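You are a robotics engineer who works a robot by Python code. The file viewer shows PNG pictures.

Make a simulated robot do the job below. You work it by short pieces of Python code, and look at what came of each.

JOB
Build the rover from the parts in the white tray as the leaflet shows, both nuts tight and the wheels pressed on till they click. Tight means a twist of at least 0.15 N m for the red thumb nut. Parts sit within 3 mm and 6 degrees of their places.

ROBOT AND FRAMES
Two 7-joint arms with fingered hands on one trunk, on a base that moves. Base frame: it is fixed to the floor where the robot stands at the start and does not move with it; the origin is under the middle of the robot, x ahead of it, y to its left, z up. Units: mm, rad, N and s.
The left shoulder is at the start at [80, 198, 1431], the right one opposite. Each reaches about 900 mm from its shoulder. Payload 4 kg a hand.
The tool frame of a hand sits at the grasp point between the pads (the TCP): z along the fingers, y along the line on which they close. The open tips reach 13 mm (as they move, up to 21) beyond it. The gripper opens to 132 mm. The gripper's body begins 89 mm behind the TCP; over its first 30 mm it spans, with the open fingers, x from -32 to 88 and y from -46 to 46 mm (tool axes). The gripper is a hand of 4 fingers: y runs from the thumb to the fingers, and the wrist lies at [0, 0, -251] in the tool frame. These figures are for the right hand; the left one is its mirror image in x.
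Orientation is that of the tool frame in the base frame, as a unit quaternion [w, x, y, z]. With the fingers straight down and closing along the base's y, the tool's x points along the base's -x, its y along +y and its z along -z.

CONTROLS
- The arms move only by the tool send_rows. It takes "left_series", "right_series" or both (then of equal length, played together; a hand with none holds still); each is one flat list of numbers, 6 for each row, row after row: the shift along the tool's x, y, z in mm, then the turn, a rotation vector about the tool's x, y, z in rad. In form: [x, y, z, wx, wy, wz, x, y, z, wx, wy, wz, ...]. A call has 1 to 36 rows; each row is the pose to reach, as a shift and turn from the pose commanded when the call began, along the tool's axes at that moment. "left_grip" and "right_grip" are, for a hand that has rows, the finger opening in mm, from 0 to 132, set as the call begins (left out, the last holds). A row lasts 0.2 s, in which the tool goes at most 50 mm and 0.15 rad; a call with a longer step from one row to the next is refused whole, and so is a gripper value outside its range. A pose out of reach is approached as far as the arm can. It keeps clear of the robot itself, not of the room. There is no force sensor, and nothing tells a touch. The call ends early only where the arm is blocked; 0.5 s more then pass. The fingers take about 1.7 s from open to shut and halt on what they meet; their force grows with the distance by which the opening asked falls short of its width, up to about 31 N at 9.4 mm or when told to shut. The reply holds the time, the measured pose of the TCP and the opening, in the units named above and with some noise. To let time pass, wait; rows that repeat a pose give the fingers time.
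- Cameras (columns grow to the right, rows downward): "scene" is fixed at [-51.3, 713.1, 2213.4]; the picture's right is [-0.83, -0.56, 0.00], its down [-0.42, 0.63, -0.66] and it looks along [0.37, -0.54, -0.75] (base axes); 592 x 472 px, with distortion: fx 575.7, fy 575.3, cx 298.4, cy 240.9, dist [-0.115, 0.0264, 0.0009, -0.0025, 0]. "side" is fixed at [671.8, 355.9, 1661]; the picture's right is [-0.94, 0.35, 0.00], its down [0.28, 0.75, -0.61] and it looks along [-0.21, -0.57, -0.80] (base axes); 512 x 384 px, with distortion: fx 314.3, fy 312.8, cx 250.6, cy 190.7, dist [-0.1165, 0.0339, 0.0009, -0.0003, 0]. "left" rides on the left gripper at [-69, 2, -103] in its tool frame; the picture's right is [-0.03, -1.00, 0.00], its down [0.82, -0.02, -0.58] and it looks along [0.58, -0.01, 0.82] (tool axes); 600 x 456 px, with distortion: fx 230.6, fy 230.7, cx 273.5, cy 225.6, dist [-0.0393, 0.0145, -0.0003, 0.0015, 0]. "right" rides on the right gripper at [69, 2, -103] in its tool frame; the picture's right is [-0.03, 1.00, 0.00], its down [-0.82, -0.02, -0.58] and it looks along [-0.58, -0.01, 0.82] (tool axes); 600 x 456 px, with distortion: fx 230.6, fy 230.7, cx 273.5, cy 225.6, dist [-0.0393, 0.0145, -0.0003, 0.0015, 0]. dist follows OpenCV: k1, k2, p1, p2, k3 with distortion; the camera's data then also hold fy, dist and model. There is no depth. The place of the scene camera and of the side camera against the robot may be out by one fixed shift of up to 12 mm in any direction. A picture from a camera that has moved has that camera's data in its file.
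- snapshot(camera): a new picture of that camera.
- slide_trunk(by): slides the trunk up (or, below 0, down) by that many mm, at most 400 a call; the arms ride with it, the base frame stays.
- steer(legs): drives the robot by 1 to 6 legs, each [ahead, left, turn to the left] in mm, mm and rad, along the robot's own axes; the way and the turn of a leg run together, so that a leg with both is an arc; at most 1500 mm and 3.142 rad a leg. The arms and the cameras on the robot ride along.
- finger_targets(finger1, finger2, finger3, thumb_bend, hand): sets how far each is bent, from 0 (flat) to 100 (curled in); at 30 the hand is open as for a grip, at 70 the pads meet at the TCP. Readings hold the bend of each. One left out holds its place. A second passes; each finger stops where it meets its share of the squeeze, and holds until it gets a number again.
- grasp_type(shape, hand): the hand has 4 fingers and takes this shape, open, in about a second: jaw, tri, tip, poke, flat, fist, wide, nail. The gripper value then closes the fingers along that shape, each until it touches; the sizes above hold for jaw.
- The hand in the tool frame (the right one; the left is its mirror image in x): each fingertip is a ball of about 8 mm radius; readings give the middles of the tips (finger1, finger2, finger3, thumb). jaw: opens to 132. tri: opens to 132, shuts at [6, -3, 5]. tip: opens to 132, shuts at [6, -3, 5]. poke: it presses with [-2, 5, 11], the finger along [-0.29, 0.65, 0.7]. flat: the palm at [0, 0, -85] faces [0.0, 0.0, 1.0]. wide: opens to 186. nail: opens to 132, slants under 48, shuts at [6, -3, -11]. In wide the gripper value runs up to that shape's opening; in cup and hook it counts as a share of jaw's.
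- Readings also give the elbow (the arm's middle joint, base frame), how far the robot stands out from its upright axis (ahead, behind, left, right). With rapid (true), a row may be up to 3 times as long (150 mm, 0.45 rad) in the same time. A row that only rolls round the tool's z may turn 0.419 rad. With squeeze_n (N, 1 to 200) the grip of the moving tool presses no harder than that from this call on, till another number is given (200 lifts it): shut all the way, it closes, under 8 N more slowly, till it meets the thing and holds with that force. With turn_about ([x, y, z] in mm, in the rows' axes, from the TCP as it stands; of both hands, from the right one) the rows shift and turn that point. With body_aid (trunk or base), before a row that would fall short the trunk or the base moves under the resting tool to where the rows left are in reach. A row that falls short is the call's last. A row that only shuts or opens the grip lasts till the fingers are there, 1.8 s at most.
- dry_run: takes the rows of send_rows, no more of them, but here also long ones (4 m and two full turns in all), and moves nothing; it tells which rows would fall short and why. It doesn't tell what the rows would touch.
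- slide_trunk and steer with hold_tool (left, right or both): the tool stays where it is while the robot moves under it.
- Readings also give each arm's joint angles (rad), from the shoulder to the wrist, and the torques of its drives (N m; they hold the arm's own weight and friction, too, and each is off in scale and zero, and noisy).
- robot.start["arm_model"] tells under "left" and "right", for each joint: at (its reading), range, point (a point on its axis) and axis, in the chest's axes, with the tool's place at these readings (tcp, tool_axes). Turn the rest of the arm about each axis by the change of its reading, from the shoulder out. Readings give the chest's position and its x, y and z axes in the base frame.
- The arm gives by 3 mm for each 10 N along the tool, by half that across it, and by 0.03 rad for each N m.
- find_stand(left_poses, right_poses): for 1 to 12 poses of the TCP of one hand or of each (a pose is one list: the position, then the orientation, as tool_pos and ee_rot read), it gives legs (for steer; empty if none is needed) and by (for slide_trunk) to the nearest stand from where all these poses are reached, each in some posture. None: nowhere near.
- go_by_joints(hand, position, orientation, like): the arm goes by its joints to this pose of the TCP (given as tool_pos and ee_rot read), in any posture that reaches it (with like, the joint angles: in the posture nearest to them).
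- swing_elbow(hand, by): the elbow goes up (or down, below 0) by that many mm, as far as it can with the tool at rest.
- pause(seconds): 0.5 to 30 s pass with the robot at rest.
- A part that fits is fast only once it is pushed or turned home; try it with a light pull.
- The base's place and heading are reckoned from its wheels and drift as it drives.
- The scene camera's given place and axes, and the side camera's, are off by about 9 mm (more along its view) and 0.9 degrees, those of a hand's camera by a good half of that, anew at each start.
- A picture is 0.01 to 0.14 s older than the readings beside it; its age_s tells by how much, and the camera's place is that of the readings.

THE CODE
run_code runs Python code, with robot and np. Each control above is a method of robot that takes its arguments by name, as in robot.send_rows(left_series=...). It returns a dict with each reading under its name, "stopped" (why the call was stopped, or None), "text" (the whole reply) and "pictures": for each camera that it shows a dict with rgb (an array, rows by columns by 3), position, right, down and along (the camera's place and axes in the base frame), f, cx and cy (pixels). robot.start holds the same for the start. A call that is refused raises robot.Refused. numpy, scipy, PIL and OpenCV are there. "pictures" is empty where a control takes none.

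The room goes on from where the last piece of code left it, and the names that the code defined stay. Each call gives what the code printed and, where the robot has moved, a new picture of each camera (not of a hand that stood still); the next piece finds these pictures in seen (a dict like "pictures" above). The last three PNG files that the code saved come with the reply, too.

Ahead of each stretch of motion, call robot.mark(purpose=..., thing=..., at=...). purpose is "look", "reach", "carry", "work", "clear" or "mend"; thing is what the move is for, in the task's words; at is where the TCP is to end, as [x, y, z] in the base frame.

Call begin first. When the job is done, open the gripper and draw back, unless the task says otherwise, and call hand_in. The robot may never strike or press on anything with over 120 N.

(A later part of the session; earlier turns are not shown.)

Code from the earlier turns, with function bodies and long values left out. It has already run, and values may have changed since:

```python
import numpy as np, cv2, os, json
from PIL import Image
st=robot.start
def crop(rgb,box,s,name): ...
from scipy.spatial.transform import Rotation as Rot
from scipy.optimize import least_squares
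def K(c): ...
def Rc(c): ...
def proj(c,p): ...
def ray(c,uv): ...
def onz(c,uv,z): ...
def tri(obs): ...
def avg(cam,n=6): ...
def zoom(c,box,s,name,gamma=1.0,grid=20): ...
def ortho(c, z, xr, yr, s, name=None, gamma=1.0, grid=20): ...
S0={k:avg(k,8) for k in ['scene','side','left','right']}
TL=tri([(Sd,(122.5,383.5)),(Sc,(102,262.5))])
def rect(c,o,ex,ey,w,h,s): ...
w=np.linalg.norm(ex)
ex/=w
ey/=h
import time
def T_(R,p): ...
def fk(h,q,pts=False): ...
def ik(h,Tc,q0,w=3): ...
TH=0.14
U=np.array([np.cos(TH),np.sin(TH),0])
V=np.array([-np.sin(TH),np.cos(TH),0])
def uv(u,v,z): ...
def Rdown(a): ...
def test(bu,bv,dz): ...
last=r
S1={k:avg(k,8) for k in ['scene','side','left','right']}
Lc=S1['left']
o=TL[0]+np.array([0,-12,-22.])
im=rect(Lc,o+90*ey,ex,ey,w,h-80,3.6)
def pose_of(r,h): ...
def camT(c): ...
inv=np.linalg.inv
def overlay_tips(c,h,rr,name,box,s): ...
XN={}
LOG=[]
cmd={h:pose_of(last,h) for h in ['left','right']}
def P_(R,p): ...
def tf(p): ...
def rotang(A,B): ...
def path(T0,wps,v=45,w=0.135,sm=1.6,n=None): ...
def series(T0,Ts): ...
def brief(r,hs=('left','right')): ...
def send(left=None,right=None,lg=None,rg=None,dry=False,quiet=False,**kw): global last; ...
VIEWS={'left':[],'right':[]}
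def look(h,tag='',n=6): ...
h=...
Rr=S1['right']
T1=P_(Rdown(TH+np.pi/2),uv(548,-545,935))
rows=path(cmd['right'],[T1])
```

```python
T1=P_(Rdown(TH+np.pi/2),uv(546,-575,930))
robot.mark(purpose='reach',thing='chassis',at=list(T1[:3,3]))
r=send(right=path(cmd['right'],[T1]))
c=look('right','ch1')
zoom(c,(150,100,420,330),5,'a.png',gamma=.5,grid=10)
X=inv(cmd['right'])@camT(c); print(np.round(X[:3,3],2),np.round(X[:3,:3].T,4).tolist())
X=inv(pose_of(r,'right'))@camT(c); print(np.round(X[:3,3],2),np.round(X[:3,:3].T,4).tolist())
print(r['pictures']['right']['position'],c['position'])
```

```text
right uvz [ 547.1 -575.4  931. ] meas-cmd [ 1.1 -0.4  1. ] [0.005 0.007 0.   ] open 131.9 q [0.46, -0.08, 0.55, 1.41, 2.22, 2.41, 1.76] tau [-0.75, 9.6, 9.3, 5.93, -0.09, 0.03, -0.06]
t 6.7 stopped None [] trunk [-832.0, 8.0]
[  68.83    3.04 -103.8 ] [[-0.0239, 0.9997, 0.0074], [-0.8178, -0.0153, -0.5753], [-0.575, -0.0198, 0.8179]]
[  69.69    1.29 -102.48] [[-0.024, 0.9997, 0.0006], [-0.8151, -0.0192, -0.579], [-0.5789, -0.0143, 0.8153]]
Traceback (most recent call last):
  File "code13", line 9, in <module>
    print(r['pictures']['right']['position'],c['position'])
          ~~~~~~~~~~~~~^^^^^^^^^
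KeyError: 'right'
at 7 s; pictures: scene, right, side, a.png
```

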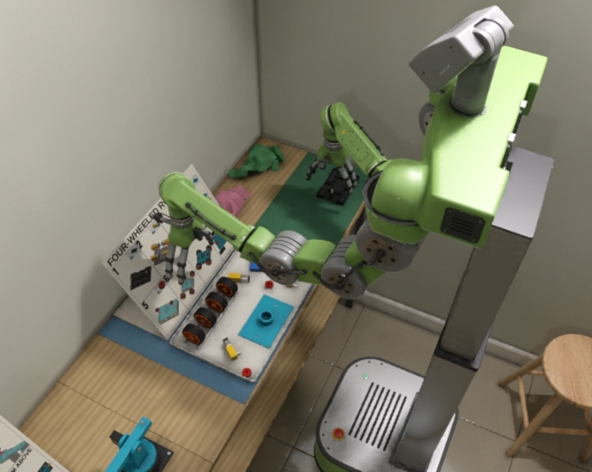

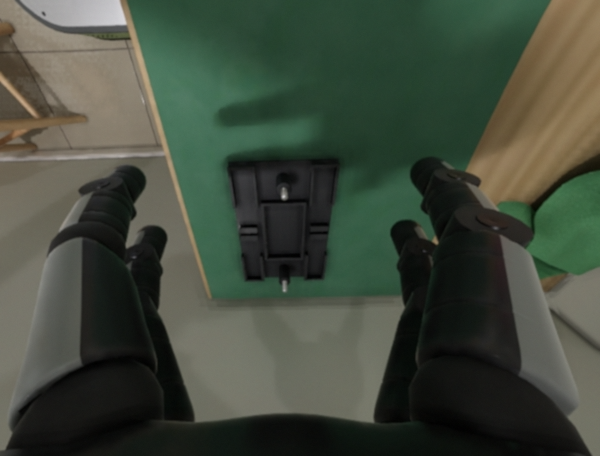

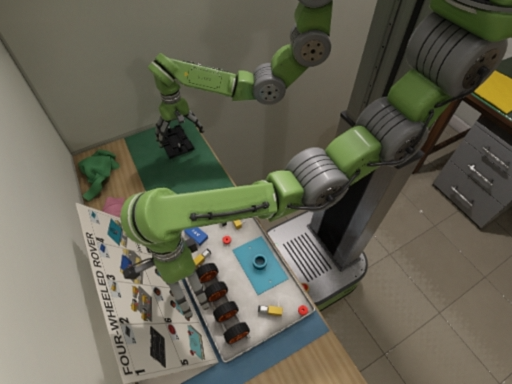

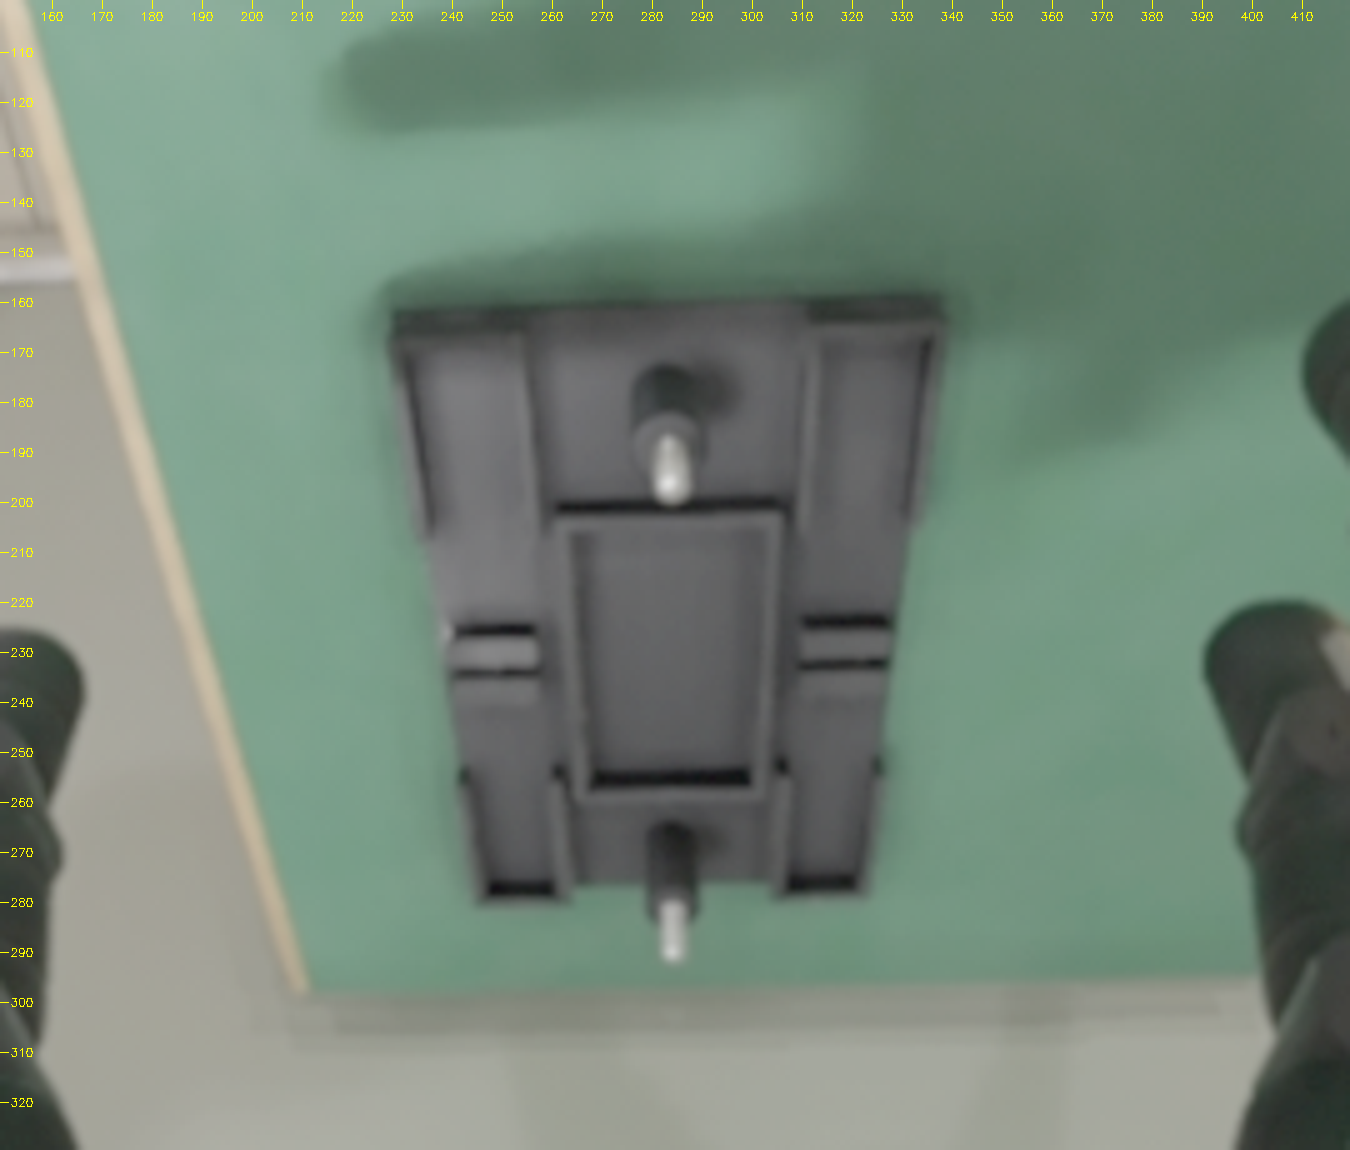

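```python
c=VIEWS['right'][-1]
ims=[zoom(c,b,12,None,gamma=.55,grid=10) for b in [(95,150,155,200),(400,145,460,195),(120,215,180,265),(380,210,440,260)]]
Image.fromarray(np.vstack([np.hstack(ims[:2]),np.hstack(ims[2:])])).save('a.png')
c=VIEWS['left'][0]
ims=[zoom(c,b,12,None,gamma=.55,grid=10) for b in [(95,165,155,215),(400,170,460,220),(120,225,180,275),(380,230,440,280)]]
Image.fromarray(np.vstack([np.hstack(ims[:2]),np.hstack(ims[2:])])).save('b.png')
import shutil; print(shutil.which('gcc'),os.cpu_count())
```

```text
None 2
at 7 s; pictures: a.png, b.png
```

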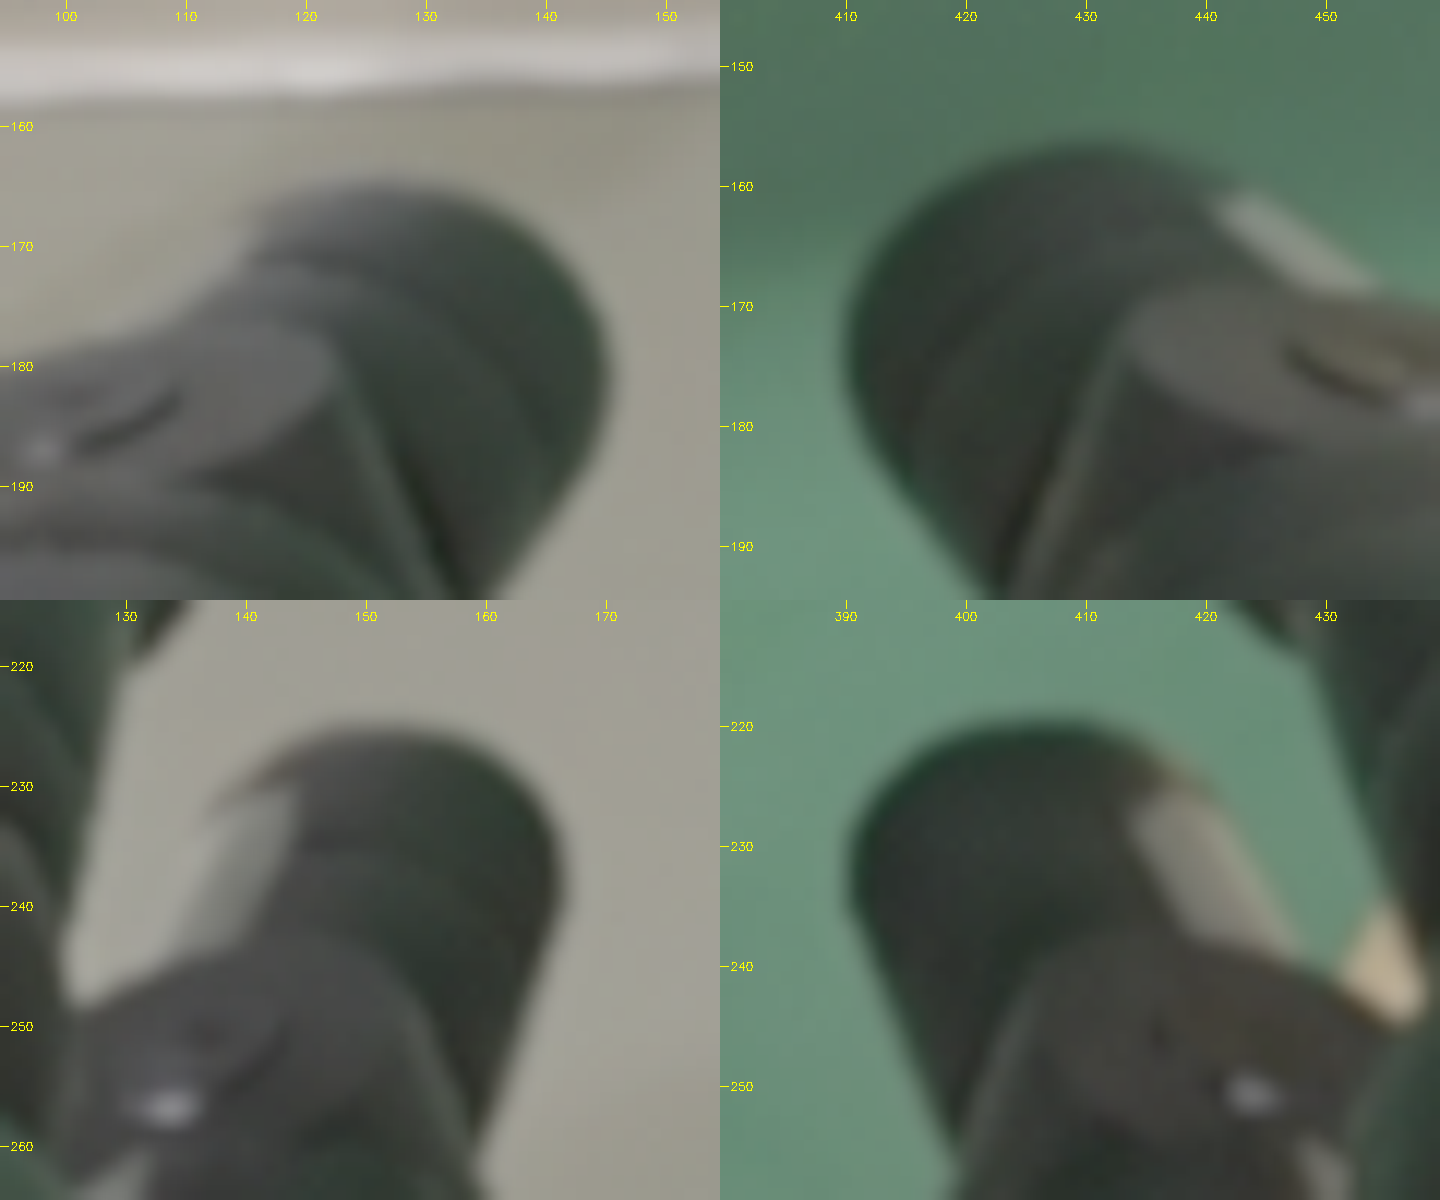

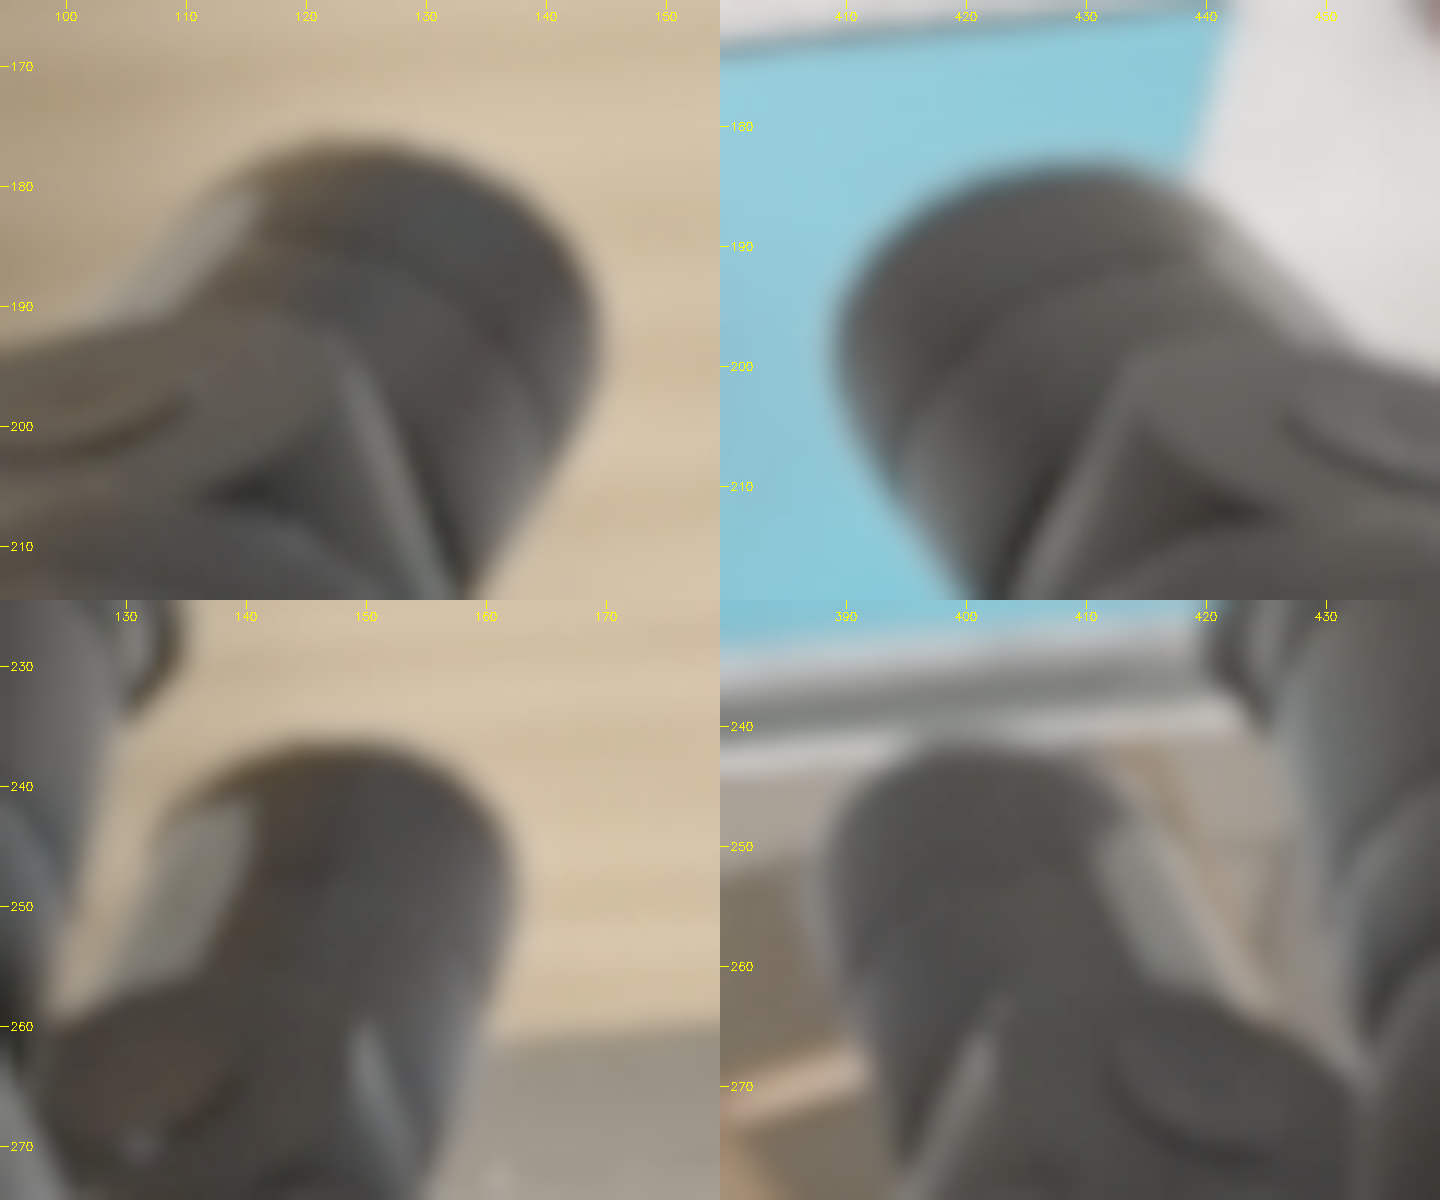

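```python
from scipy.ndimage import map_coordinates, gaussian_filter1d
def tip_edges(c,ctr,a0,a1,rr=(8,24)):
    g=c['rgb'].astype(float).mean(2); out=[]
    for a in np.radians(np.linspace(a0,a1,12)):
        t=np.arange(rr[0],rr[1],.1); x=ctr[0]+t*np.cos(a); y=ctr[1]-t*np.sin(a)
        p=map_coordinates(g,[y,x],order=3); d=gaussian_filter1d(p,5,order=1); i=np.argmax(d)
        out.append((x[i],y[i]))
    return np.array(out)
TIPE={}
c=VIEWS['right'][-1]
TIPE['right']=[((17.8,-74,4.8),tip_edges(c,(128,180),-20,100)),((17.8,74,4.8),tip_edges(c,(427,172),80,200)),((-17.8,-74,4.8),tip_edges(c,(152,238),-10,100)),((-17.8,74,4.8),tip_edges(c,(404,233),80,190))]
c=VIEWS['left'][0]
TIPE['left']=[((-17.8,74,4.8),tip_edges(c,(127,192),-20,100)),((-17.8,-74,4.8),tip_edges(c,(426,198),80,200)),((17.8,74,4.8),tip_edges(c,(148,249),-10,100)),((17.8,-74,4.8),tip_edges(VIEWS['left'][1],(402,255),80,170))]
def upd_XN():
    Xs=[]
    Mx=np.diag([-1,1,1,1.])
    for h in VIEWS:
        for c in VIEWS[h]:
            X=inv(pose_of(c['r'],h))@camT(c)
            if h=='left':
                X=X.copy(); X[0,:]*=-1; X[:3,0]*=-1   # mirror in tool x; picture-right flips
            Xs.append(X)
    return Xs
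for X in upd_XN(): print(np.round(X[:3,3],2),np.round(X[:3,:3].T,4).tolist())
def mkcam(c,T):
    cc=dict(c); cc['position']=T[:3,3].copy(); cc['right'],cc['down'],cc['along']=T[:3,:3].T; return cc
def dT(d): return T_(Rot.from_rotvec(d[3:6]).as_matrix(),d[:3])
for h in XN:
    Xs=[inv(pose_of(c['r'],h))@camT(c) for c in VIEWS[h]]
    XN[h]=T_(Rot.from_matrix([x[:3,:3] for x in Xs]).mean().as_matrix(),np.mean([x[:3,3] for x in Xs],0))
def tipres(h,d,r=8):
    cc=mkcam(VIEWS[h][0],XN[h]@dT(d)); out=[]
    for t,E in TIPE[h]:
        D=ray(cc,E); q=np.array(t)-cc['position']; out+=list(np.linalg.norm(np.cross(D,q),axis=1)-r)
    return np.array(out)
DEL={}
for h in ['left','right']:
    s=least_squares(lambda x:np.r_[tipres(h,x[:6],x[6])/.4,x[:3]/4,x[3:6]/.006,(x[6]-8)/.5],np.r_[np.zeros(6),8],loss='soft_l1')
    DEL[h]=s.x[:6]; print(h,np.round(s.x,4),np.round(tipres(h,s.x[:6],s.x[6]).std(),2),np.round((XN[h]@dT(s.x[:6]))[:3,3],1))
    print(np.round(tipres(h,s.x[:6],s.x[6]).reshape(4,-1),1))
```

```text
[  70.29    2.2  -104.44] [[-0.0253, 0.9997, -0.0014], [-0.8162, -0.0215, -0.5773], [-0.5772, -0.0135, 0.8165]]
[  68.76    1.06 -103.31] [[-0.0246, 0.9997, -0.0022], [-0.8143, -0.0213, -0.58], [-0.5799, -0.0125, 0.8146]]
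[  68.91    2.41 -102.66] [[-0.0251, 0.9997, 0.0027], [-0.8146, -0.0189, -0.5797], [-0.5794, -0.0167, 0.8149]]
[  68.52    0.37 -102.6 ] [[-0.023, 0.9997, 0.0008], [-0.8169, -0.0183, -0.5765], [-0.5764, -0.0139, 0.8171]]
[  69.69    1.29 -102.48] [[-0.024, 0.9997, 0.0006], [-0.8151, -0.0192, -0.579], [-0.5789, -0.0143, 0.8153]]
left [-10.7404   4.1219  -0.1317   0.0393   0.0775   0.0826   8.004 ] 1.43 [ -66.    12.3 -106.4]
[[-0.1 -0.   0.1  0.2  0.2  0.2  0.3  0.2  0.2  0.1  0.3  0.2]
 [ 2.7  1.5  0.3 -0.7 -1.6 -2.  -2.  -1.4 -0.2  1.4  3.2  5. ]
 [ 0.1  0.   0.   0.  -0.1 -0.2 -0.2 -0.4 -0.3 -0.4 -0.5 -0.4]
 [ 1.9  1.   0.1 -0.7 -1.3 -1.5 -1.2 -0.5 -1.3  0.9  2.6  4.2]]
right [-1.3808e+00  3.2738e+00  6.3878e+00  5.0000e-03  7.0000e-04  1.5000e-03
  8.6848e+00] 0.72 [ 62.7  -0.2 -99.3]
[[-0.6 -0.4 -0.2  0.1  0.1  0.2  0.2  0.1  0.  -0.2  3.5  3.1]
 [-0.1  0.1  0.1  0.2  0.2  0.3  0.2  0.2  0.1 -0.1 -0.4 -0.6]
 [ 0.1  0.2  0.2  0.3  0.2  0.1  0.  -0.1 -0.3 -0.5 -0.7 -0.7]
 [-0.5 -0.5 -0.3 -0.1 -0.   0.1  0.   0.2  0.2  0.2  0.1  0. ]]
at 7 s; pictures: none, as the robot has not moved
```

```python
Xs=upd_XN(); Xm=T_(Rot.from_matrix([x[:3,:3] for x in Xs]).mean().as_matrix(),np.mean([x[:3,3] for x in Xs],0))
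XN['right']=Xm; X=Xm.copy(); X[0,:]*=-1; X[:3,0]*=-1; XN['left']=X
TIPE['right'][0]=(TIPE['right'][0][0],TIPE['right'][0][1][:10])
for h,x0 in [('left',[-2,-6,2,0,0,0,8]),('right',[-1,3,5,0,0,0,8])]:
    s=least_squares(lambda x:np.r_[tipres(h,x[:6],x[6])/.4,x[:3]/4,x[3:6]/.006,(x[6]-8)/.5],np.array(x0,float),loss='soft_l1')
    DEL[h]=s.x[:6]; print(h,np.round(s.x,4),np.round(tipres(h,s.x[:6],s.x[6]).std(),2),np.round((XN[h]@dT(s.x[:6]))[:3,3],1))
    print(np.round(tipres(h,s.x[:6],s.x[6]),1))
def cal(c,d=None):
    return mkcam(c,camT(c)@dT(DEL[c['h']] if d is None else d))
def tool(c): return camT(c)@inv(XN[c['h']])
# ---- renderer
def box(x0,x1,y0,y1,z0,z1,cls):
    v=np.array([[x,y,z] for x in (x0,x1) for y in (y0,y1) for z in (z0,z1)],float)
    if x0>x1: return box(x1,x0,y0,y1,z0,z1,cls)
    if y0>y1: return box(x0,x1,y1,y0,z0,z1,cls)
    F=[((0,1,3,2),(-1,0,0),'-x'),((4,6,7,5),(1,0,0),'+x'),((0,4,5,1),(0,-1,0),'-y'),((2,3,7,6),(0,1,0),'+y'),((0,2,6,4),(0,0,-1),'-z'),((1,5,7,3),(0,0,1),'+z')]
    return [(v[list(i)],np.array(n,float),cls+k) for i,n,k in F]
def cyl(c0,ax,r,l,cls,n=20,ng=5,r2=None):
    ax=np.array(ax,float);c0=np.array(c0,float); a=np.cross(ax,[0,0,1.]) if abs(ax[2])<.9 else np.array([1.,0,0]); a/=np.linalg.norm(a); b=np.cross(ax,a)
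    t=np.linspace(0,2*np.pi,n,endpoint=False); E=np.outer(np.cos(t),a)+np.outer(np.sin(t),b); r2=r if r2 is None else r2
    A=c0+r*E;B=c0+ax*l+r2*E; F=[]
    for i in range(n):
        j=(i+1)%n; nn=E[i]+E[j]; nn=nn/np.linalg.norm(nn)*l+ax*(r-r2); F.append((np.array([A[i],A[j],B[j],B[i]]),nn,cls+'s%d'%(i*ng//n)))
    return F+[(A,-ax,cls+'b'),(B,ax,cls+'t')]
def xf(F,T): return [(v@T[:3,:3].T+T[:3,3],T[:3,:3]@n,k) for v,n,k in F]
SS=4
def render(c,faces,roi,names):
    x0,y0,x1,y1=roi; lab=np.zeros(((y1-y0)*SS,(x1-x0)*SS),np.uint8); cp=c['position']
    vis=[f for f in faces if f[1]@(cp-f[0][0])>0]
    allp=proj(c,np.vstack([f[0] for f in vis])); i=0
    allp=np.int32(np.round(((allp-[x0,y0]+.5)*SS-.5)*16))
    for v,n,k in vis:
        if k not in names: names[k]=len(names)+1
        cv2.fillPoly(lab,[allp[i:i+len(v)]],names[k],cv2.LINE_8,4); i+=len(v)
    return lab
def photo(c,faces,roi,mask=None,sig=.9,gam=.6,names=None,full=False,poly=2):
    names={} if names is None else names
    lab=render(c,faces,roi,names); x0,y0,x1,y1=roi; H,W=y1-y0,x1-x0; Kc=len(names)+1
    idx=(np.arange(H*SS)//SS)[:,None]*W+(np.arange(W*SS)//SS)[None,:]
    M=np.bincount((idx*Kc+lab).ravel(),minlength=H*W*Kc).reshape(H,W,Kc).astype(np.float32)/SS**2
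    M=cv2.GaussianBlur(M,(0,0),sig).reshape(H,W,Kc)
    yy,xx=np.mgrid[:H,:W]; xx=(xx/W-.5).astype(np.float32);yy=(yy/H-.5).astype(np.float32)
    m=np.ones((H,W),bool) if mask is None else mask
    Mm=M[m]; big=np.where(Mm.sum(0)>150)[0]; X_,Y_=xx[m][:,None],yy[m][:,None]
    A=np.hstack([Mm,Mm[:,big]*X_,Mm[:,big]*Y_]+([Mm[:,big]*X_*Y_,Mm[:,big]*X_**2,Mm[:,big]*Y_**2] if poly>1 else [])).astype(float)
    I=c['rgb'][y0:y1,x0:x1][m].astype(float)
    co=np.linalg.solve(A.T@A+1e-3*np.eye(A.shape[1]),A.T@I); pr=A@co
    res=(pr-I)/(I.mean(1,keepdims=True)+25)**(1-gam)
    if full:
        o=np.zeros((H,W,3));o[m]=pr; return res.ravel(),np.clip(o,0,255).astype(np.uint8)
    return res.ravel()
def gn(f,x0,steps,it=8,huber=None,verbose=False):
    x=np.array(x0,float);steps=np.array(steps,float); act=np.where(steps>0)[0]
    def cost(r,k): return np.sum(2*k*k*(np.sqrt(1+(r/k)**2)-1))
    r=f(x); k=huber or 2*np.median(np.abs(r))*1.48+1e-9
    for _ in range(it):
        J=np.empty((len(r),len(act)))
        for j,i in enumerate(act):
            e=np.zeros(len(x));e[i]=steps[i]; J[:,j]=(f(x+e)-f(x-e))/2
        w_=1/np.sqrt(1+(r/k)**2); H=J.T@(J*w_[:,None]); g=J.T@(r*w_)
        d=-np.linalg.solve(H+1e-4*np.diag(np.diag(H))+1e-9*np.eye(len(act)),g); best=(cost(r,k),x,r)
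        for a in (2,1,.4):
            xn=x.copy(); xn[act]+=a*d*steps[act]; rn=f(xn); cn=cost(rn,k)
            if cn<best[0]: best=(cn,xn,rn)
        mv=np.abs((best[1]-x)[act]/steps[act]).max(); _,x,r=best
        if verbose: print(round(best[0],1),round(mv,2))
        if mv<.08: break
    return x
# chassis model: local x = long axis (+v), y = across, z up from its underside
CH=dict(L=75,W=50,t=3,h=5,yo=48,yi=28,rt=2,xe=73,xs=37,xc=9,xc2=7,yc0=30,yc1=47,bx=36,by=19,bt=2,px=58,pr=5,ph=25.5,sr=2.5,sh=45)
def chassis(d,cp):
    g=type('o',(),d); F=box(-g.L,g.L,-g.W,g.W,0,g.t,'pl'); ribs=[]; z1=g.t+g.h
    for sx in(-1,1):
        for sy in(-1,1):
            ribs+=box(sx*g.xs,sx*(g.xe+g.rt),sy*g.yo,sy*(g.yo+g.rt),g.t,z1,'r')+box(sx*g.xs,sx*(g.xe+g.rt),sy*(g.yi-g.rt),sy*g.yi,g.t,z1,'r')
            ribs+=box(sx*g.xe,sx*(g.xe+g.rt),sy*g.yi,sy*g.yo,g.t,z1,'r')+box(sx*g.xc2,sx*g.xc,sy*g.yc0,sy*g.yc1,g.t,z1,'r')
        ribs+=box(sx*g.bx,sx*(g.bx+g.bt),-g.by-g.bt,g.by+g.bt,g.t,z1,'r')+box(-g.bx,g.bx,sx*g.by,sx*(g.by+g.bt),g.t,z1,'r')
    sd=[f for f in ribs if f[2]!='r+z']; sd.sort(key=lambda f:-np.linalg.norm(f[0].mean(0)-cp))
    F+=sd+[f for f in ribs if f[2]=='r+z']
    for sx in(-1,1):
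        F+=cyl((sx*g.px,0,g.t),(0,0,1),g.pr,g.ph-g.t,'p%d'%sx)+cyl((sx*g.px,0,g.ph),(0,0,1),g.sr,g.sh-g.ph,'s%d'%sx)
    return F
def Tuv(u,v,z,yaw): return T_(Rot.from_euler('z',TH+yaw).as_matrix(),uv(u,v,z))
def wire(c,faces,box_,s,name=None,gamma=.6,im=None,col=(255,0,0)):
    im=zoom(c,box_,s,None,gamma=gamma,grid=10) if im is None else im
    for v,n,k in faces:
        if n@(c['position']-v[0])>0 and not(len(k)>1 and k[-2]=='s' and k[-1].isdigit()):
            cv2.polylines(im,[np.int32((proj(c,v)-box_[:2]+.5)*s)],True,col,1)
    if name: Image.fromarray(im).save(name)
    return im
A_,B_=cal(VIEWS['right'][1]),cal(VIEWS['right'][2])
for a,b in [((186.3,201),(284,196)),((199,153.3),(228,161.8)),((212,217.5),(338.5,158.7)),((83.5,161),(245,280.5))]:
    p,e=tri([(A_,a),(B_,b)]); print(np.round(tf(p),1),e)
```

```text
left [-1.8336e+00 -4.5995e+00  6.2179e+00  1.6500e-02  7.0000e-04 -8.0000e-04
  8.2490e+00] 0.7 [-69.3   3.3 -95.4]
[-0.4 -0.2 -0.1  0.1  0.2  0.1  0.2  0.1  0.1  0.1  0.2  0.1  0.2  0.2
  0.2  0.2  0.2  0.1  0.1  0.  -0.1 -0.3 -0.5 -0.8  0.1  0.1  0.2  0.2
  0.1  0.  -0.  -0.2 -0.2 -0.3 -0.5 -0.5 -0.3 -0.4 -0.4 -0.3 -0.2 -0.1
 -0.1 -0.2  3.7  1.8  1.7  1.3]
right [-1.3957e+00  3.4490e+00  6.2274e+00  6.0000e-03 -1.1000e-03  1.8000e-03
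  8.3567e+00] 0.27 [  62.9   -0.1 -100. ]
[-0.6 -0.4 -0.2  0.1  0.1  0.2  0.3  0.3  0.2  0.1  0.1  0.2  0.1  0.2
  0.2  0.3  0.1  0.1  0.  -0.1 -0.4 -0.6  0.1  0.2  0.1  0.2  0.2  0.1
 -0.  -0.1 -0.3 -0.4 -0.5 -0.5 -0.5 -0.5 -0.3 -0.2 -0.1 -0.  -0.   0.1
  0.2  0.2  0.2  0.2]
[ 553.  -607.   851.3] [array([ 0.7, -0.3]), array([0.2, 1.1])]
[ 500.3 -587.9  815.7] [array([ 1. , -0.1]), array([0.1, 1.4])]
[ 607.7 -590.3  808.3] [array([ 1.1, -0.2]), array([-0.1,  1.8])]
[ 502.4 -746.1  823. ] [array([ 0.9, -0.5]), array([0.3, 1. ])]
at 7 s; pictures: none, as the robot has not moved
```

```python
def pmask(roi,polys,keep=None):
    x0,y0,x1,y1=roi; m=np.ones((y1-y0,x1-x0),np.uint8)
    if keep is not None:
        m[:]=0; cv2.fillPoly(m,[np.int32(np.array(keep)-[x0,y0])],1)
    for p in polys: cv2.fillPoly(m,[np.int32(np.array(p)-[x0,y0])],0)
    return m>0
FOPEN={'right':[[(75,186),(100,174),(113,163),(127,160),(142,166),(149,180),(145,195),(135,210),(134,222),(150,220),(170,232),(165,275),(200,456),(0,456),(30,250),(70,200)],
                [(405,175),(415,157),(432,152),(455,165),(485,178),(485,205),(540,230),(600,420),(370,456),(395,270),(387,232),(400,215),(418,214),(415,198)]]}
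roiA=(78,146,220,228); roiB=(220,152,348,295)
mA=pmask(roiA,FOPEN['right']); mB=pmask(roiB,[])
cA,cB=VIEWS['right'][1],VIEWS['right'][2]
keys=list(CH)
def chres(c,T,d,roi,m,**k):
    F=chassis(d,(inv(T)@np.r_[c['position'],1])[:3]); return photo(c,xf(F,T),roi,m,**k)
# first each view alone with nominal dims
d0=DEL['right'].copy()
def f1(x,c,roi,m,sig): return chres(cal(c,d0),Tuv(x[0],x[1],x[2],np.pi/2+x[3]),CH,roi,m,sig=sig)
t0=time.time()
xb=gn(lambda x:f1(x,cB,roiB,mB,2),[553,-662,822,0],[1,1,1.5,.01]); print(xb,time.time()-t0)
xa=gn(lambda x:f1(x,cA,roiA,mA,2),[549,-662,822,0],[1,1,1.5,.01]); print(xa)
def showfit(c,T,d,roi,m,s=5):
    r_,o=chres(c,T,d,roi,m,full=True); a=zoom(c,roi,s,None,gamma=.5,grid=0); cc=dict(c); full=np.zeros_like(c['rgb']); full[roi[1]:roi[3],roi[0]:roi[2]]=o; cc['rgb']=full
    return np.hstack([a,zoom(cc,roi,s,None,gamma=.5,grid=0)])
Image.fromarray(showfit(cal(cB),Tuv(*xb[:3],np.pi/2+xb[3]),CH,roiB,mB)).save('a.png')
Image.fromarray(showfit(cal(cA),Tuv(*xa[:3],np.pi/2+xa[3]),CH,roiA,mA)).save('b.png')
```

```text
[ 5.53844969e+02 -6.60343359e+02  8.22045917e+02  4.04740701e-03] 1.626155138015747
[ 5.46697671e+02 -6.60912756e+02  8.27332269e+02  1.10292114e-02]
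at 7 s; pictures: a.png, b.png
```

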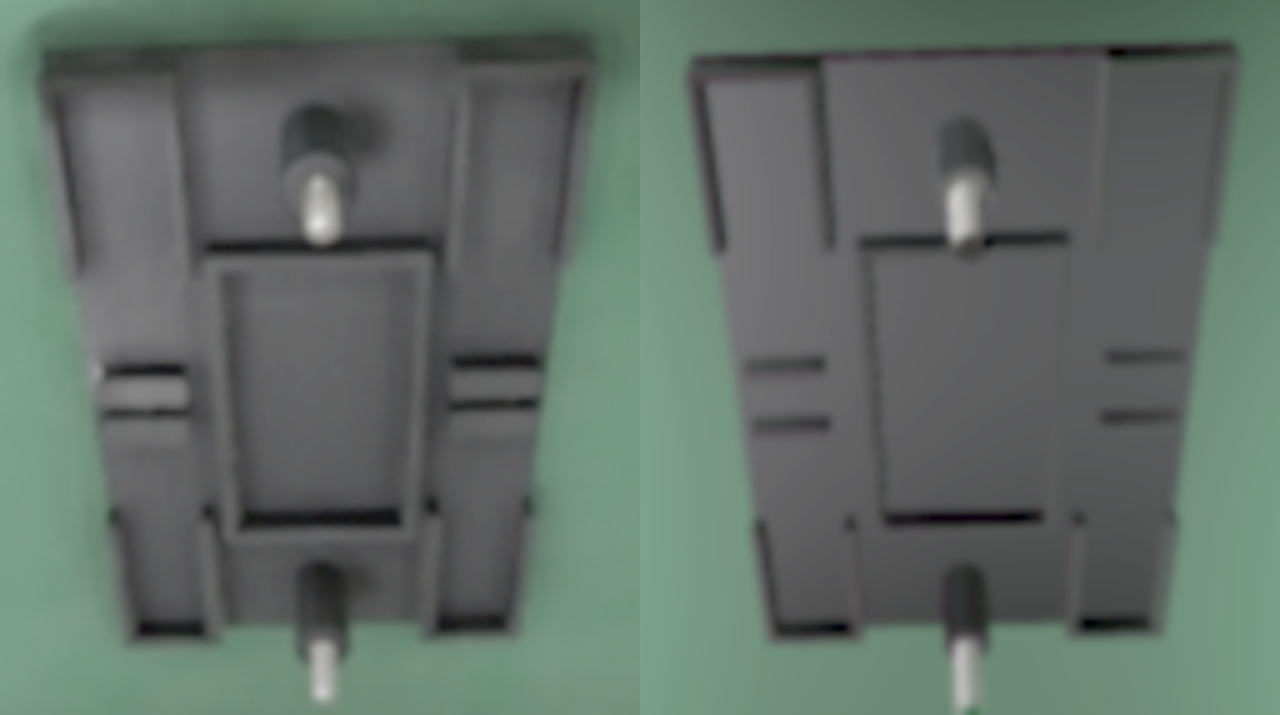

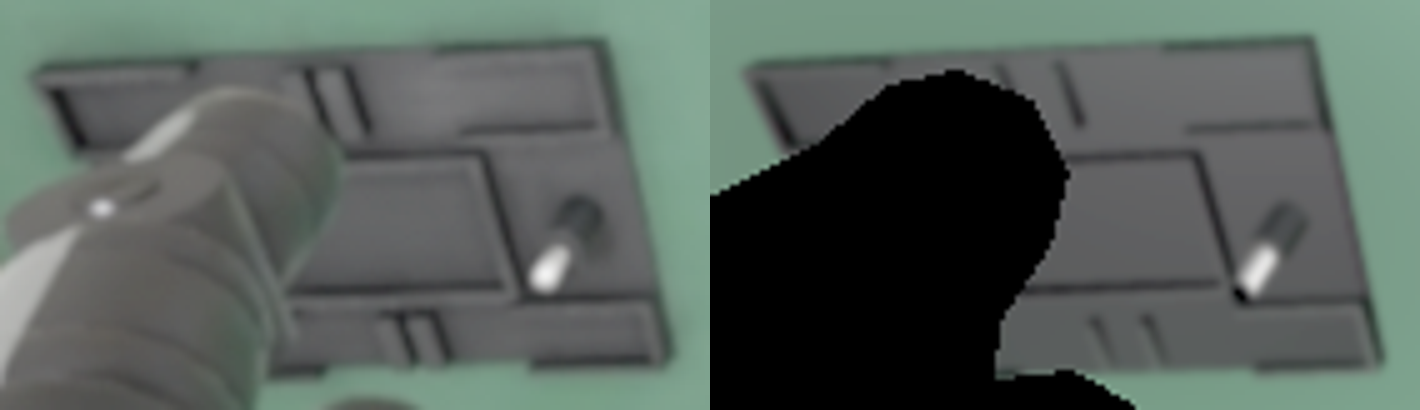

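```python
CH.update(rt=3,bt=3,xe=72,xc=9.5,xc2=2,xs=35,yo=47,yi=28,pr=6,sh=42,bx=36,by=18.5)
def unpack(x): return x[:6],Tuv(x[6],x[7],x[8],np.pi/2+x[9]),dict(zip(keys,x[10:10+len(keys)]))
def tipres2(h,d,r,dz):
    cc=mkcam(VIEWS[h][0],XN[h]@dT(d)); out=[]
    for t,E in TIPE[h]:
        D=ray(cc,E); q=np.array(t)+[0,0,dz]-cc['position']; out+=list(np.linalg.norm(np.cross(D,q),axis=1)-r)
    return np.array(out)
def fj(x,sig=1.0):
    d,T,g=unpack(x)
    return np.r_[chres(cal(cA,d),T,g,roiA,mA,sig=sig),chres(cal(cB,d),T,g,roiB,mB,sig=sig)]
# dims from each view's own pose first
def fd(x,sig):
    g=dict(zip(keys,x[12:]))
    Ta=Tuv(x[0],x[1],x[2],np.pi/2+x[3])@dT(np.r_[0,0,0,x[4:6],0]); Tb=Tuv(x[6],x[7],x[8],np.pi/2+x[9])@dT(np.r_[0,0,0,x[10:12],0])
    return np.r_[chres(cal(cA,d0),Ta,g,roiA,mA,sig=sig),chres(cal(cB,d0),Tb,g,roiB,mB,sig=sig)]
x=np.r_[xa,0,0,xb,0,0,[CH[k] for k in keys]]
stp=np.r_[[.6,.6,1,.006,.01,.01]*2,[0 if k=='L' else .5 for k in keys]]
t0=time.time()
x=gn(lambda x:fd(x,1.0),x,stp,it=9,verbose=True); print(time.time()-t0)
print(np.round(x[:12],3)); g=dict(zip(keys,np.round(x[12:],2))); print({k:float(v) for k,v in g.items()})
xd=x
Ta=Tuv(x[0],x[1],x[2],np.pi/2+x[3])@dT(np.r_[0,0,0,x[4:6],0]); Tb=Tuv(x[6],x[7],x[8],np.pi/2+x[9])@dT(np.r_[0,0,0,x[10:12],0])
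Image.fromarray(showfit(cal(cB),Tb,g,roiB,mB)).save('a.png')
Image.fromarray(showfit(cal(cA),Ta,g,roiA,mA)).save('b.png')
```

```text
68809.5 5.52
64752.7 2.14
62049.7 3.45
58355.9 2.23
56670.2 1.17
56368.9 2.28
55654.2 0.45
54830.9 0.97
54597.9 0.52
67.50612783432007
[ 5.44925e+02 -6.59429e+02  8.25685e+02  9.00000e-03  1.10000e-02
  4.00000e-03  5.52884e+02 -6.58818e+02  8.20455e+02  4.00000e-03
  8.00000e-03 -8.00000e-03]
{'L': 75.0, 'W': 49.85, 't': 6.09, 'h': 7.75, 'yo': 46.3, 'yi': 27.28, 'rt': 3.22, 'xe': 71.17, 'xs': 32.53, 'xc': 8.45, 'xc2': 1.86, 'yc0': 26.7, 'yc1': 46.2, 'bx': 34.74, 'by': 18.8, 'bt': 2.58, 'px': 58.44, 'pr': 7.05, 'ph': 27.88, 'sr': 1.57, 'sh': 43.81}
at 7 s; pictures: a.png, b.png
```

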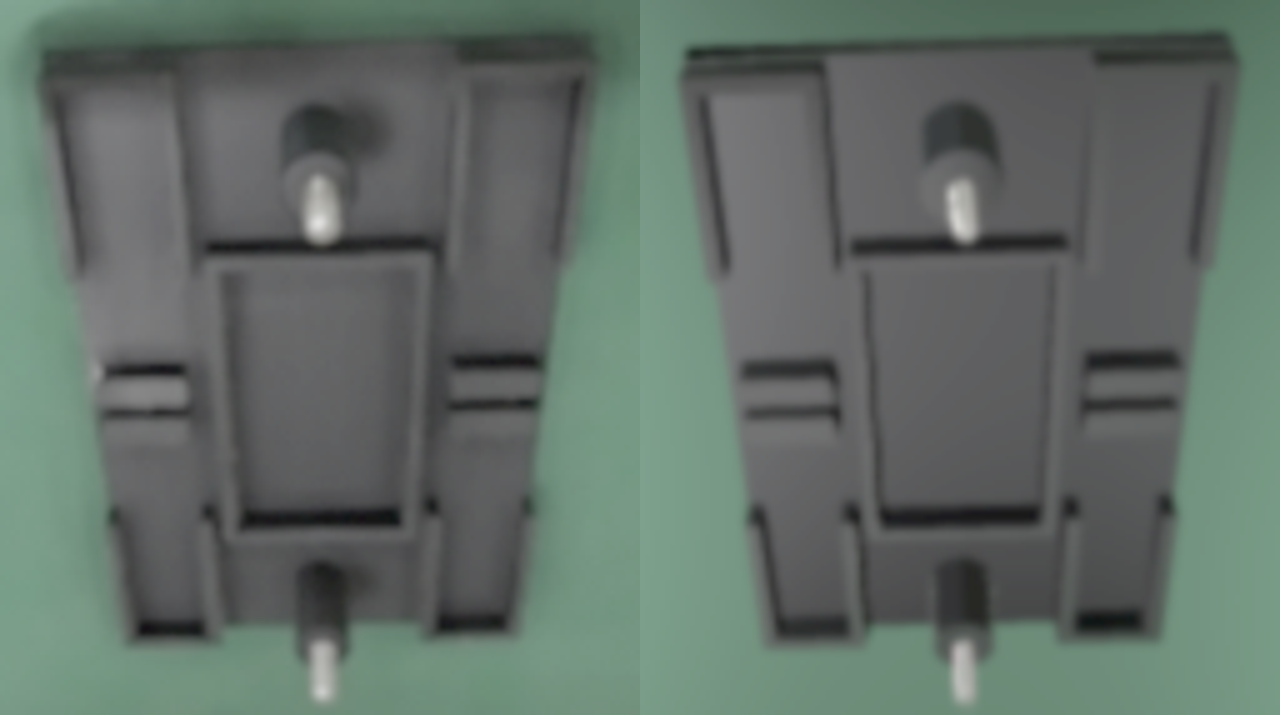

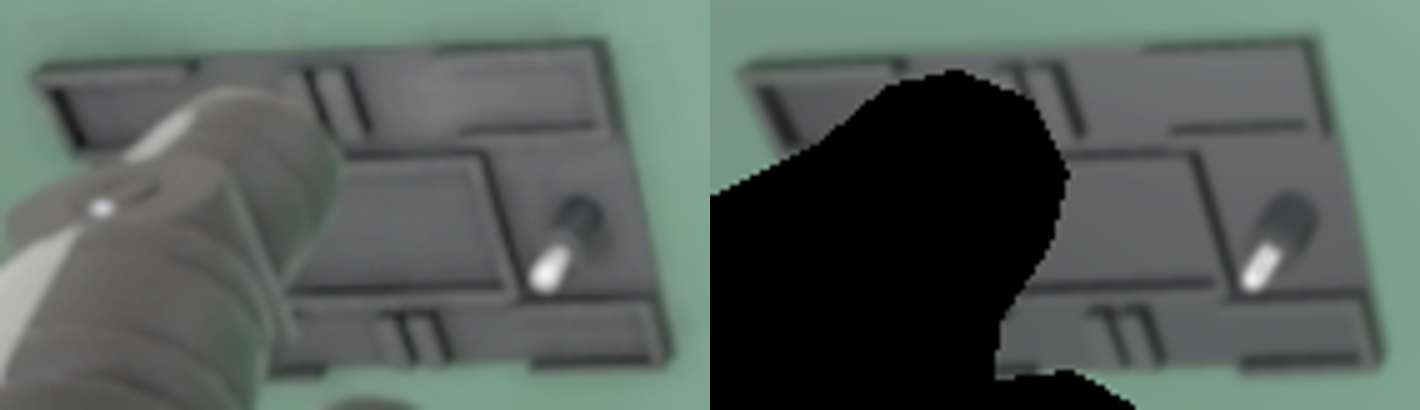

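```python
print(tf(tool(cB)[:3,3]), tf(cmd['right'][:3,3]))
T1=P_(Rdown(TH+np.pi/2),uv(552,-588,877))
robot.mark(purpose='reach',thing='chassis',at=list(uv(552,-588,836)))
r=send(right=path(cmd['right'],[T1],v=20),rg=34)
c=look('right','ch2'); print(r['right_fingertips'],r['right_bend'])
print(tf(tool(c)[:3,3]),Rot.from_matrix(tool(c)[:3,:3]@cmd['right'][:3,:3].T).as_rotvec())
zoom(c,(150,100,420,330),5,'a.png',gamma=.5,grid=10);
```

```text
[ 546.86332962 -574.97690744  930.43143009] [ 546. -575.  930.]
right uvz [ 551.2 -587.4  877.5] meas-cmd [-0.8  0.6  0.5] [ 0.001 -0.002  0.002] open 31.5 q [0.48, 0.01, 0.38, 1.34, 2.4, 2.15, 1.91] tau [-0.71, 10.12, 8.96, 6.32, -0.04, -0.04, -0.02]
t 8.9 stopped None [] trunk [-832.0, 8.0]
[[17.6, 17.7, 3.7], [-17.4, 18.3, 3.5], [-17.4, -17.7, 3.6], [18.5, -22.6, 4.1]] [65.0, 65.0, 65.0, 60.0]
[ 551.63124637 -586.3435797   876.9782905 ] [ 0.00328062 -0.00024786 -0.00119136]
at 9 s; pictures: scene, right, side, a.png
```

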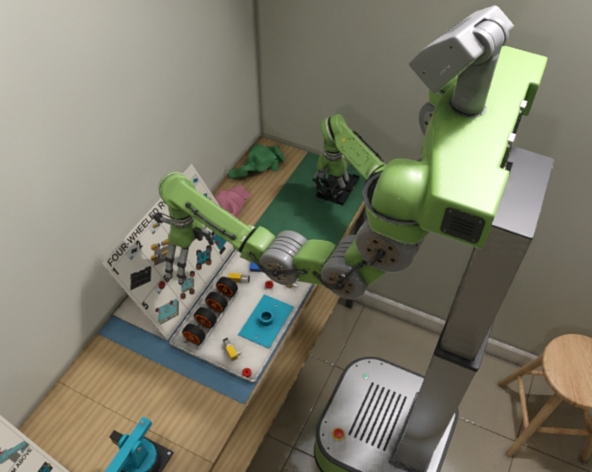

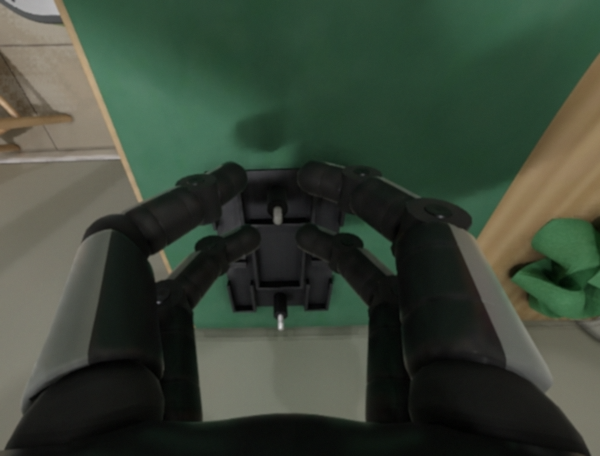

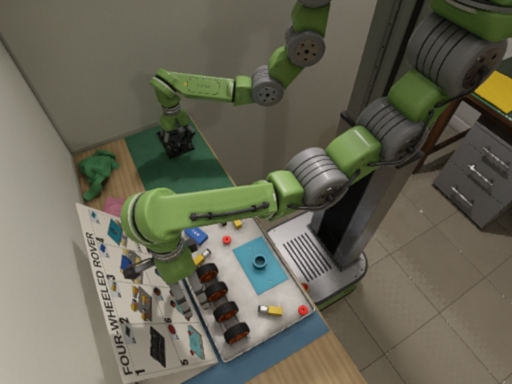

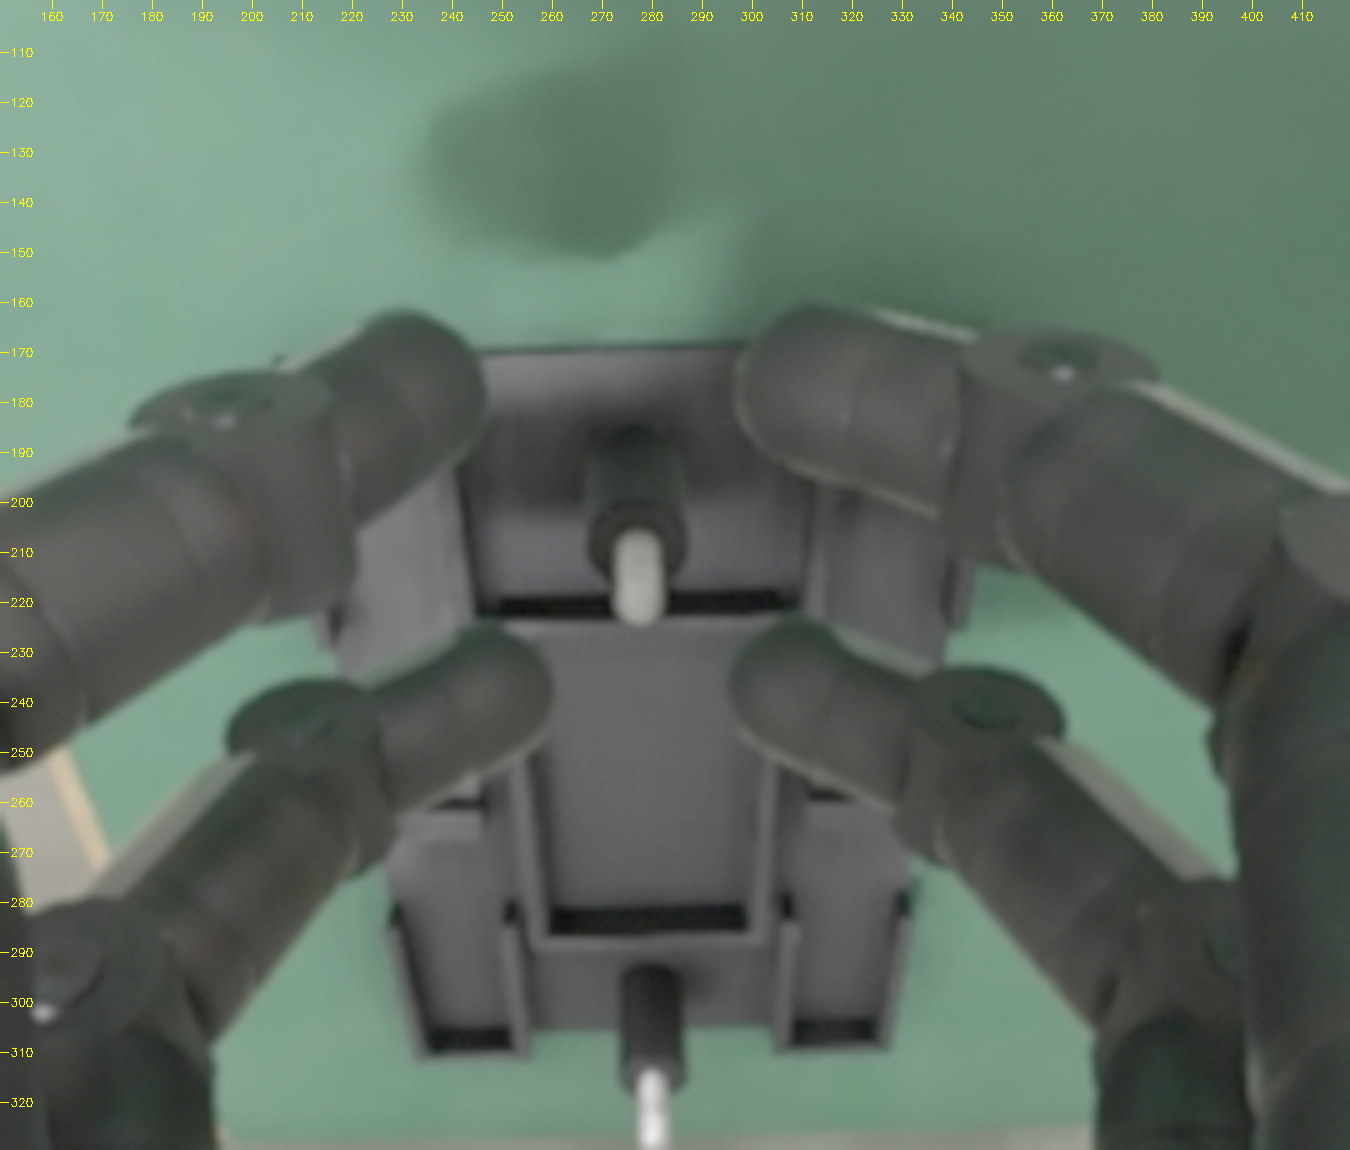

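```python
cC=VIEWS['right'][3]
FC=[[(0,456),(60,230),(150,195),(175,178),(190,170),(215,165),(228,157),(243,163),(251,178),(245,197),(224,210),(222,226),(240,221),(255,223),(264,237),(256,253),(232,266),(222,280),(197,310),(205,456)],
    [(600,456),(480,205),(385,170),(360,160),(312,156),(297,165),(292,180),(303,198),(335,208),(340,218),(345,229),(312,219),(297,225),(291,238),(300,251),(325,265),(336,278),(364,312),(364,456)]]
roiC=(205,160,350,338); mC=pmask(roiC,FC)
k=1.06
CH={a:float(b*k) for a,b in g.items()}; CH.update(L=80,t=4,h=8.5,sr=3,ph=27.5,sh=45)
def unpack(x): return x[:6],Tuv(x[6],x[7],x[8],np.pi/2+x[9]),dict(zip(keys,x[12:]))
def fj(x,sig=1.0):
    d,T,g=unpack(x)
    return np.r_[chres(cal(cA,d),T,g,roiA,mA,sig=sig,poly=1),chres(cal(cB,d),T,g,roiB,mB,sig=sig,poly=1),chres(cal(cC,d),T,g,roiC,mC,sig=sig,poly=1),
                 np.tile(tipres2('right',d,x[10],x[11])*3,3),np.repeat(np.r_[d[:3]/4,d[3:]/.006,(x[10]-8)/.4,x[11]/1.5],40)*.8]
x=np.r_[d0,553.3,-668,809,0.005,8.3,0,[CH[k] for k in keys]]
stp=np.r_[.6,.6,.6,.003,.003,.003,.6,.6,.8,.006,.2,.5,[0]*len(keys)]
x=gn(lambda x:fj(x,1.3),x,stp,it=5,verbose=True); print(np.round(x[:12],3))
stp[12:]=[0 if k in('sr','t') else .5 for k in keys]
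x=gn(lambda x:fj(x,.9),x,stp,it=5,verbose=True); print(np.round(x[:12],3))
xj=x; d,T,g=unpack(x); print({k:round(float(v),1) for k,v in g.items()})
Image.fromarray(showfit(cal(cB,d),T,g,roiB,mB)).save('a.png')
Image.fromarray(showfit(cal(cC,d),T,g,roiC,mC)).save('b.png')
```

```text
226408.8 2.17
220691.8 3.17
220548.4 1.29
219325.8 0.33
219325.8 0.0
[-1.41000e-01  1.10500e+00  8.25100e+00 -3.00000e-03 -2.00000e-03
  3.00000e-03  5.53871e+02 -6.67436e+02  8.10611e+02  2.00000e-03
  8.27200e+00  2.20800e+00]
223556.2 2.5
220591.1 2.19
218391.7 1.88
216635.7 0.71
215833.1 1.45
[ 9.55000e-01  2.77800e+00  7.86700e+00 -2.00000e-03 -7.00000e-03
  3.00000e-03  5.53702e+02 -6.67107e+02  8.12986e+02  2.00000e-03
  8.12800e+00  2.75000e-01]
{'L': 79.8, 'W': 51.6, 't': 4.0, 'h': 8.6, 'yo': 48.7, 'yi': 28.6, 'rt': 3.2, 'xe': 74.7, 'xs': 34.1, 'xc': 8.5, 'xc2': 1.9, 'yc0': 28.0, 'yc1': 48.3, 'bx': 36.4, 'by': 19.7, 'bt': 2.4, 'px': 61.5, 'pr': 8.1, 'ph': 29.3, 'sr': 3.0, 'sh': 41.7}
at 9 s; pictures: a.png, b.png
```

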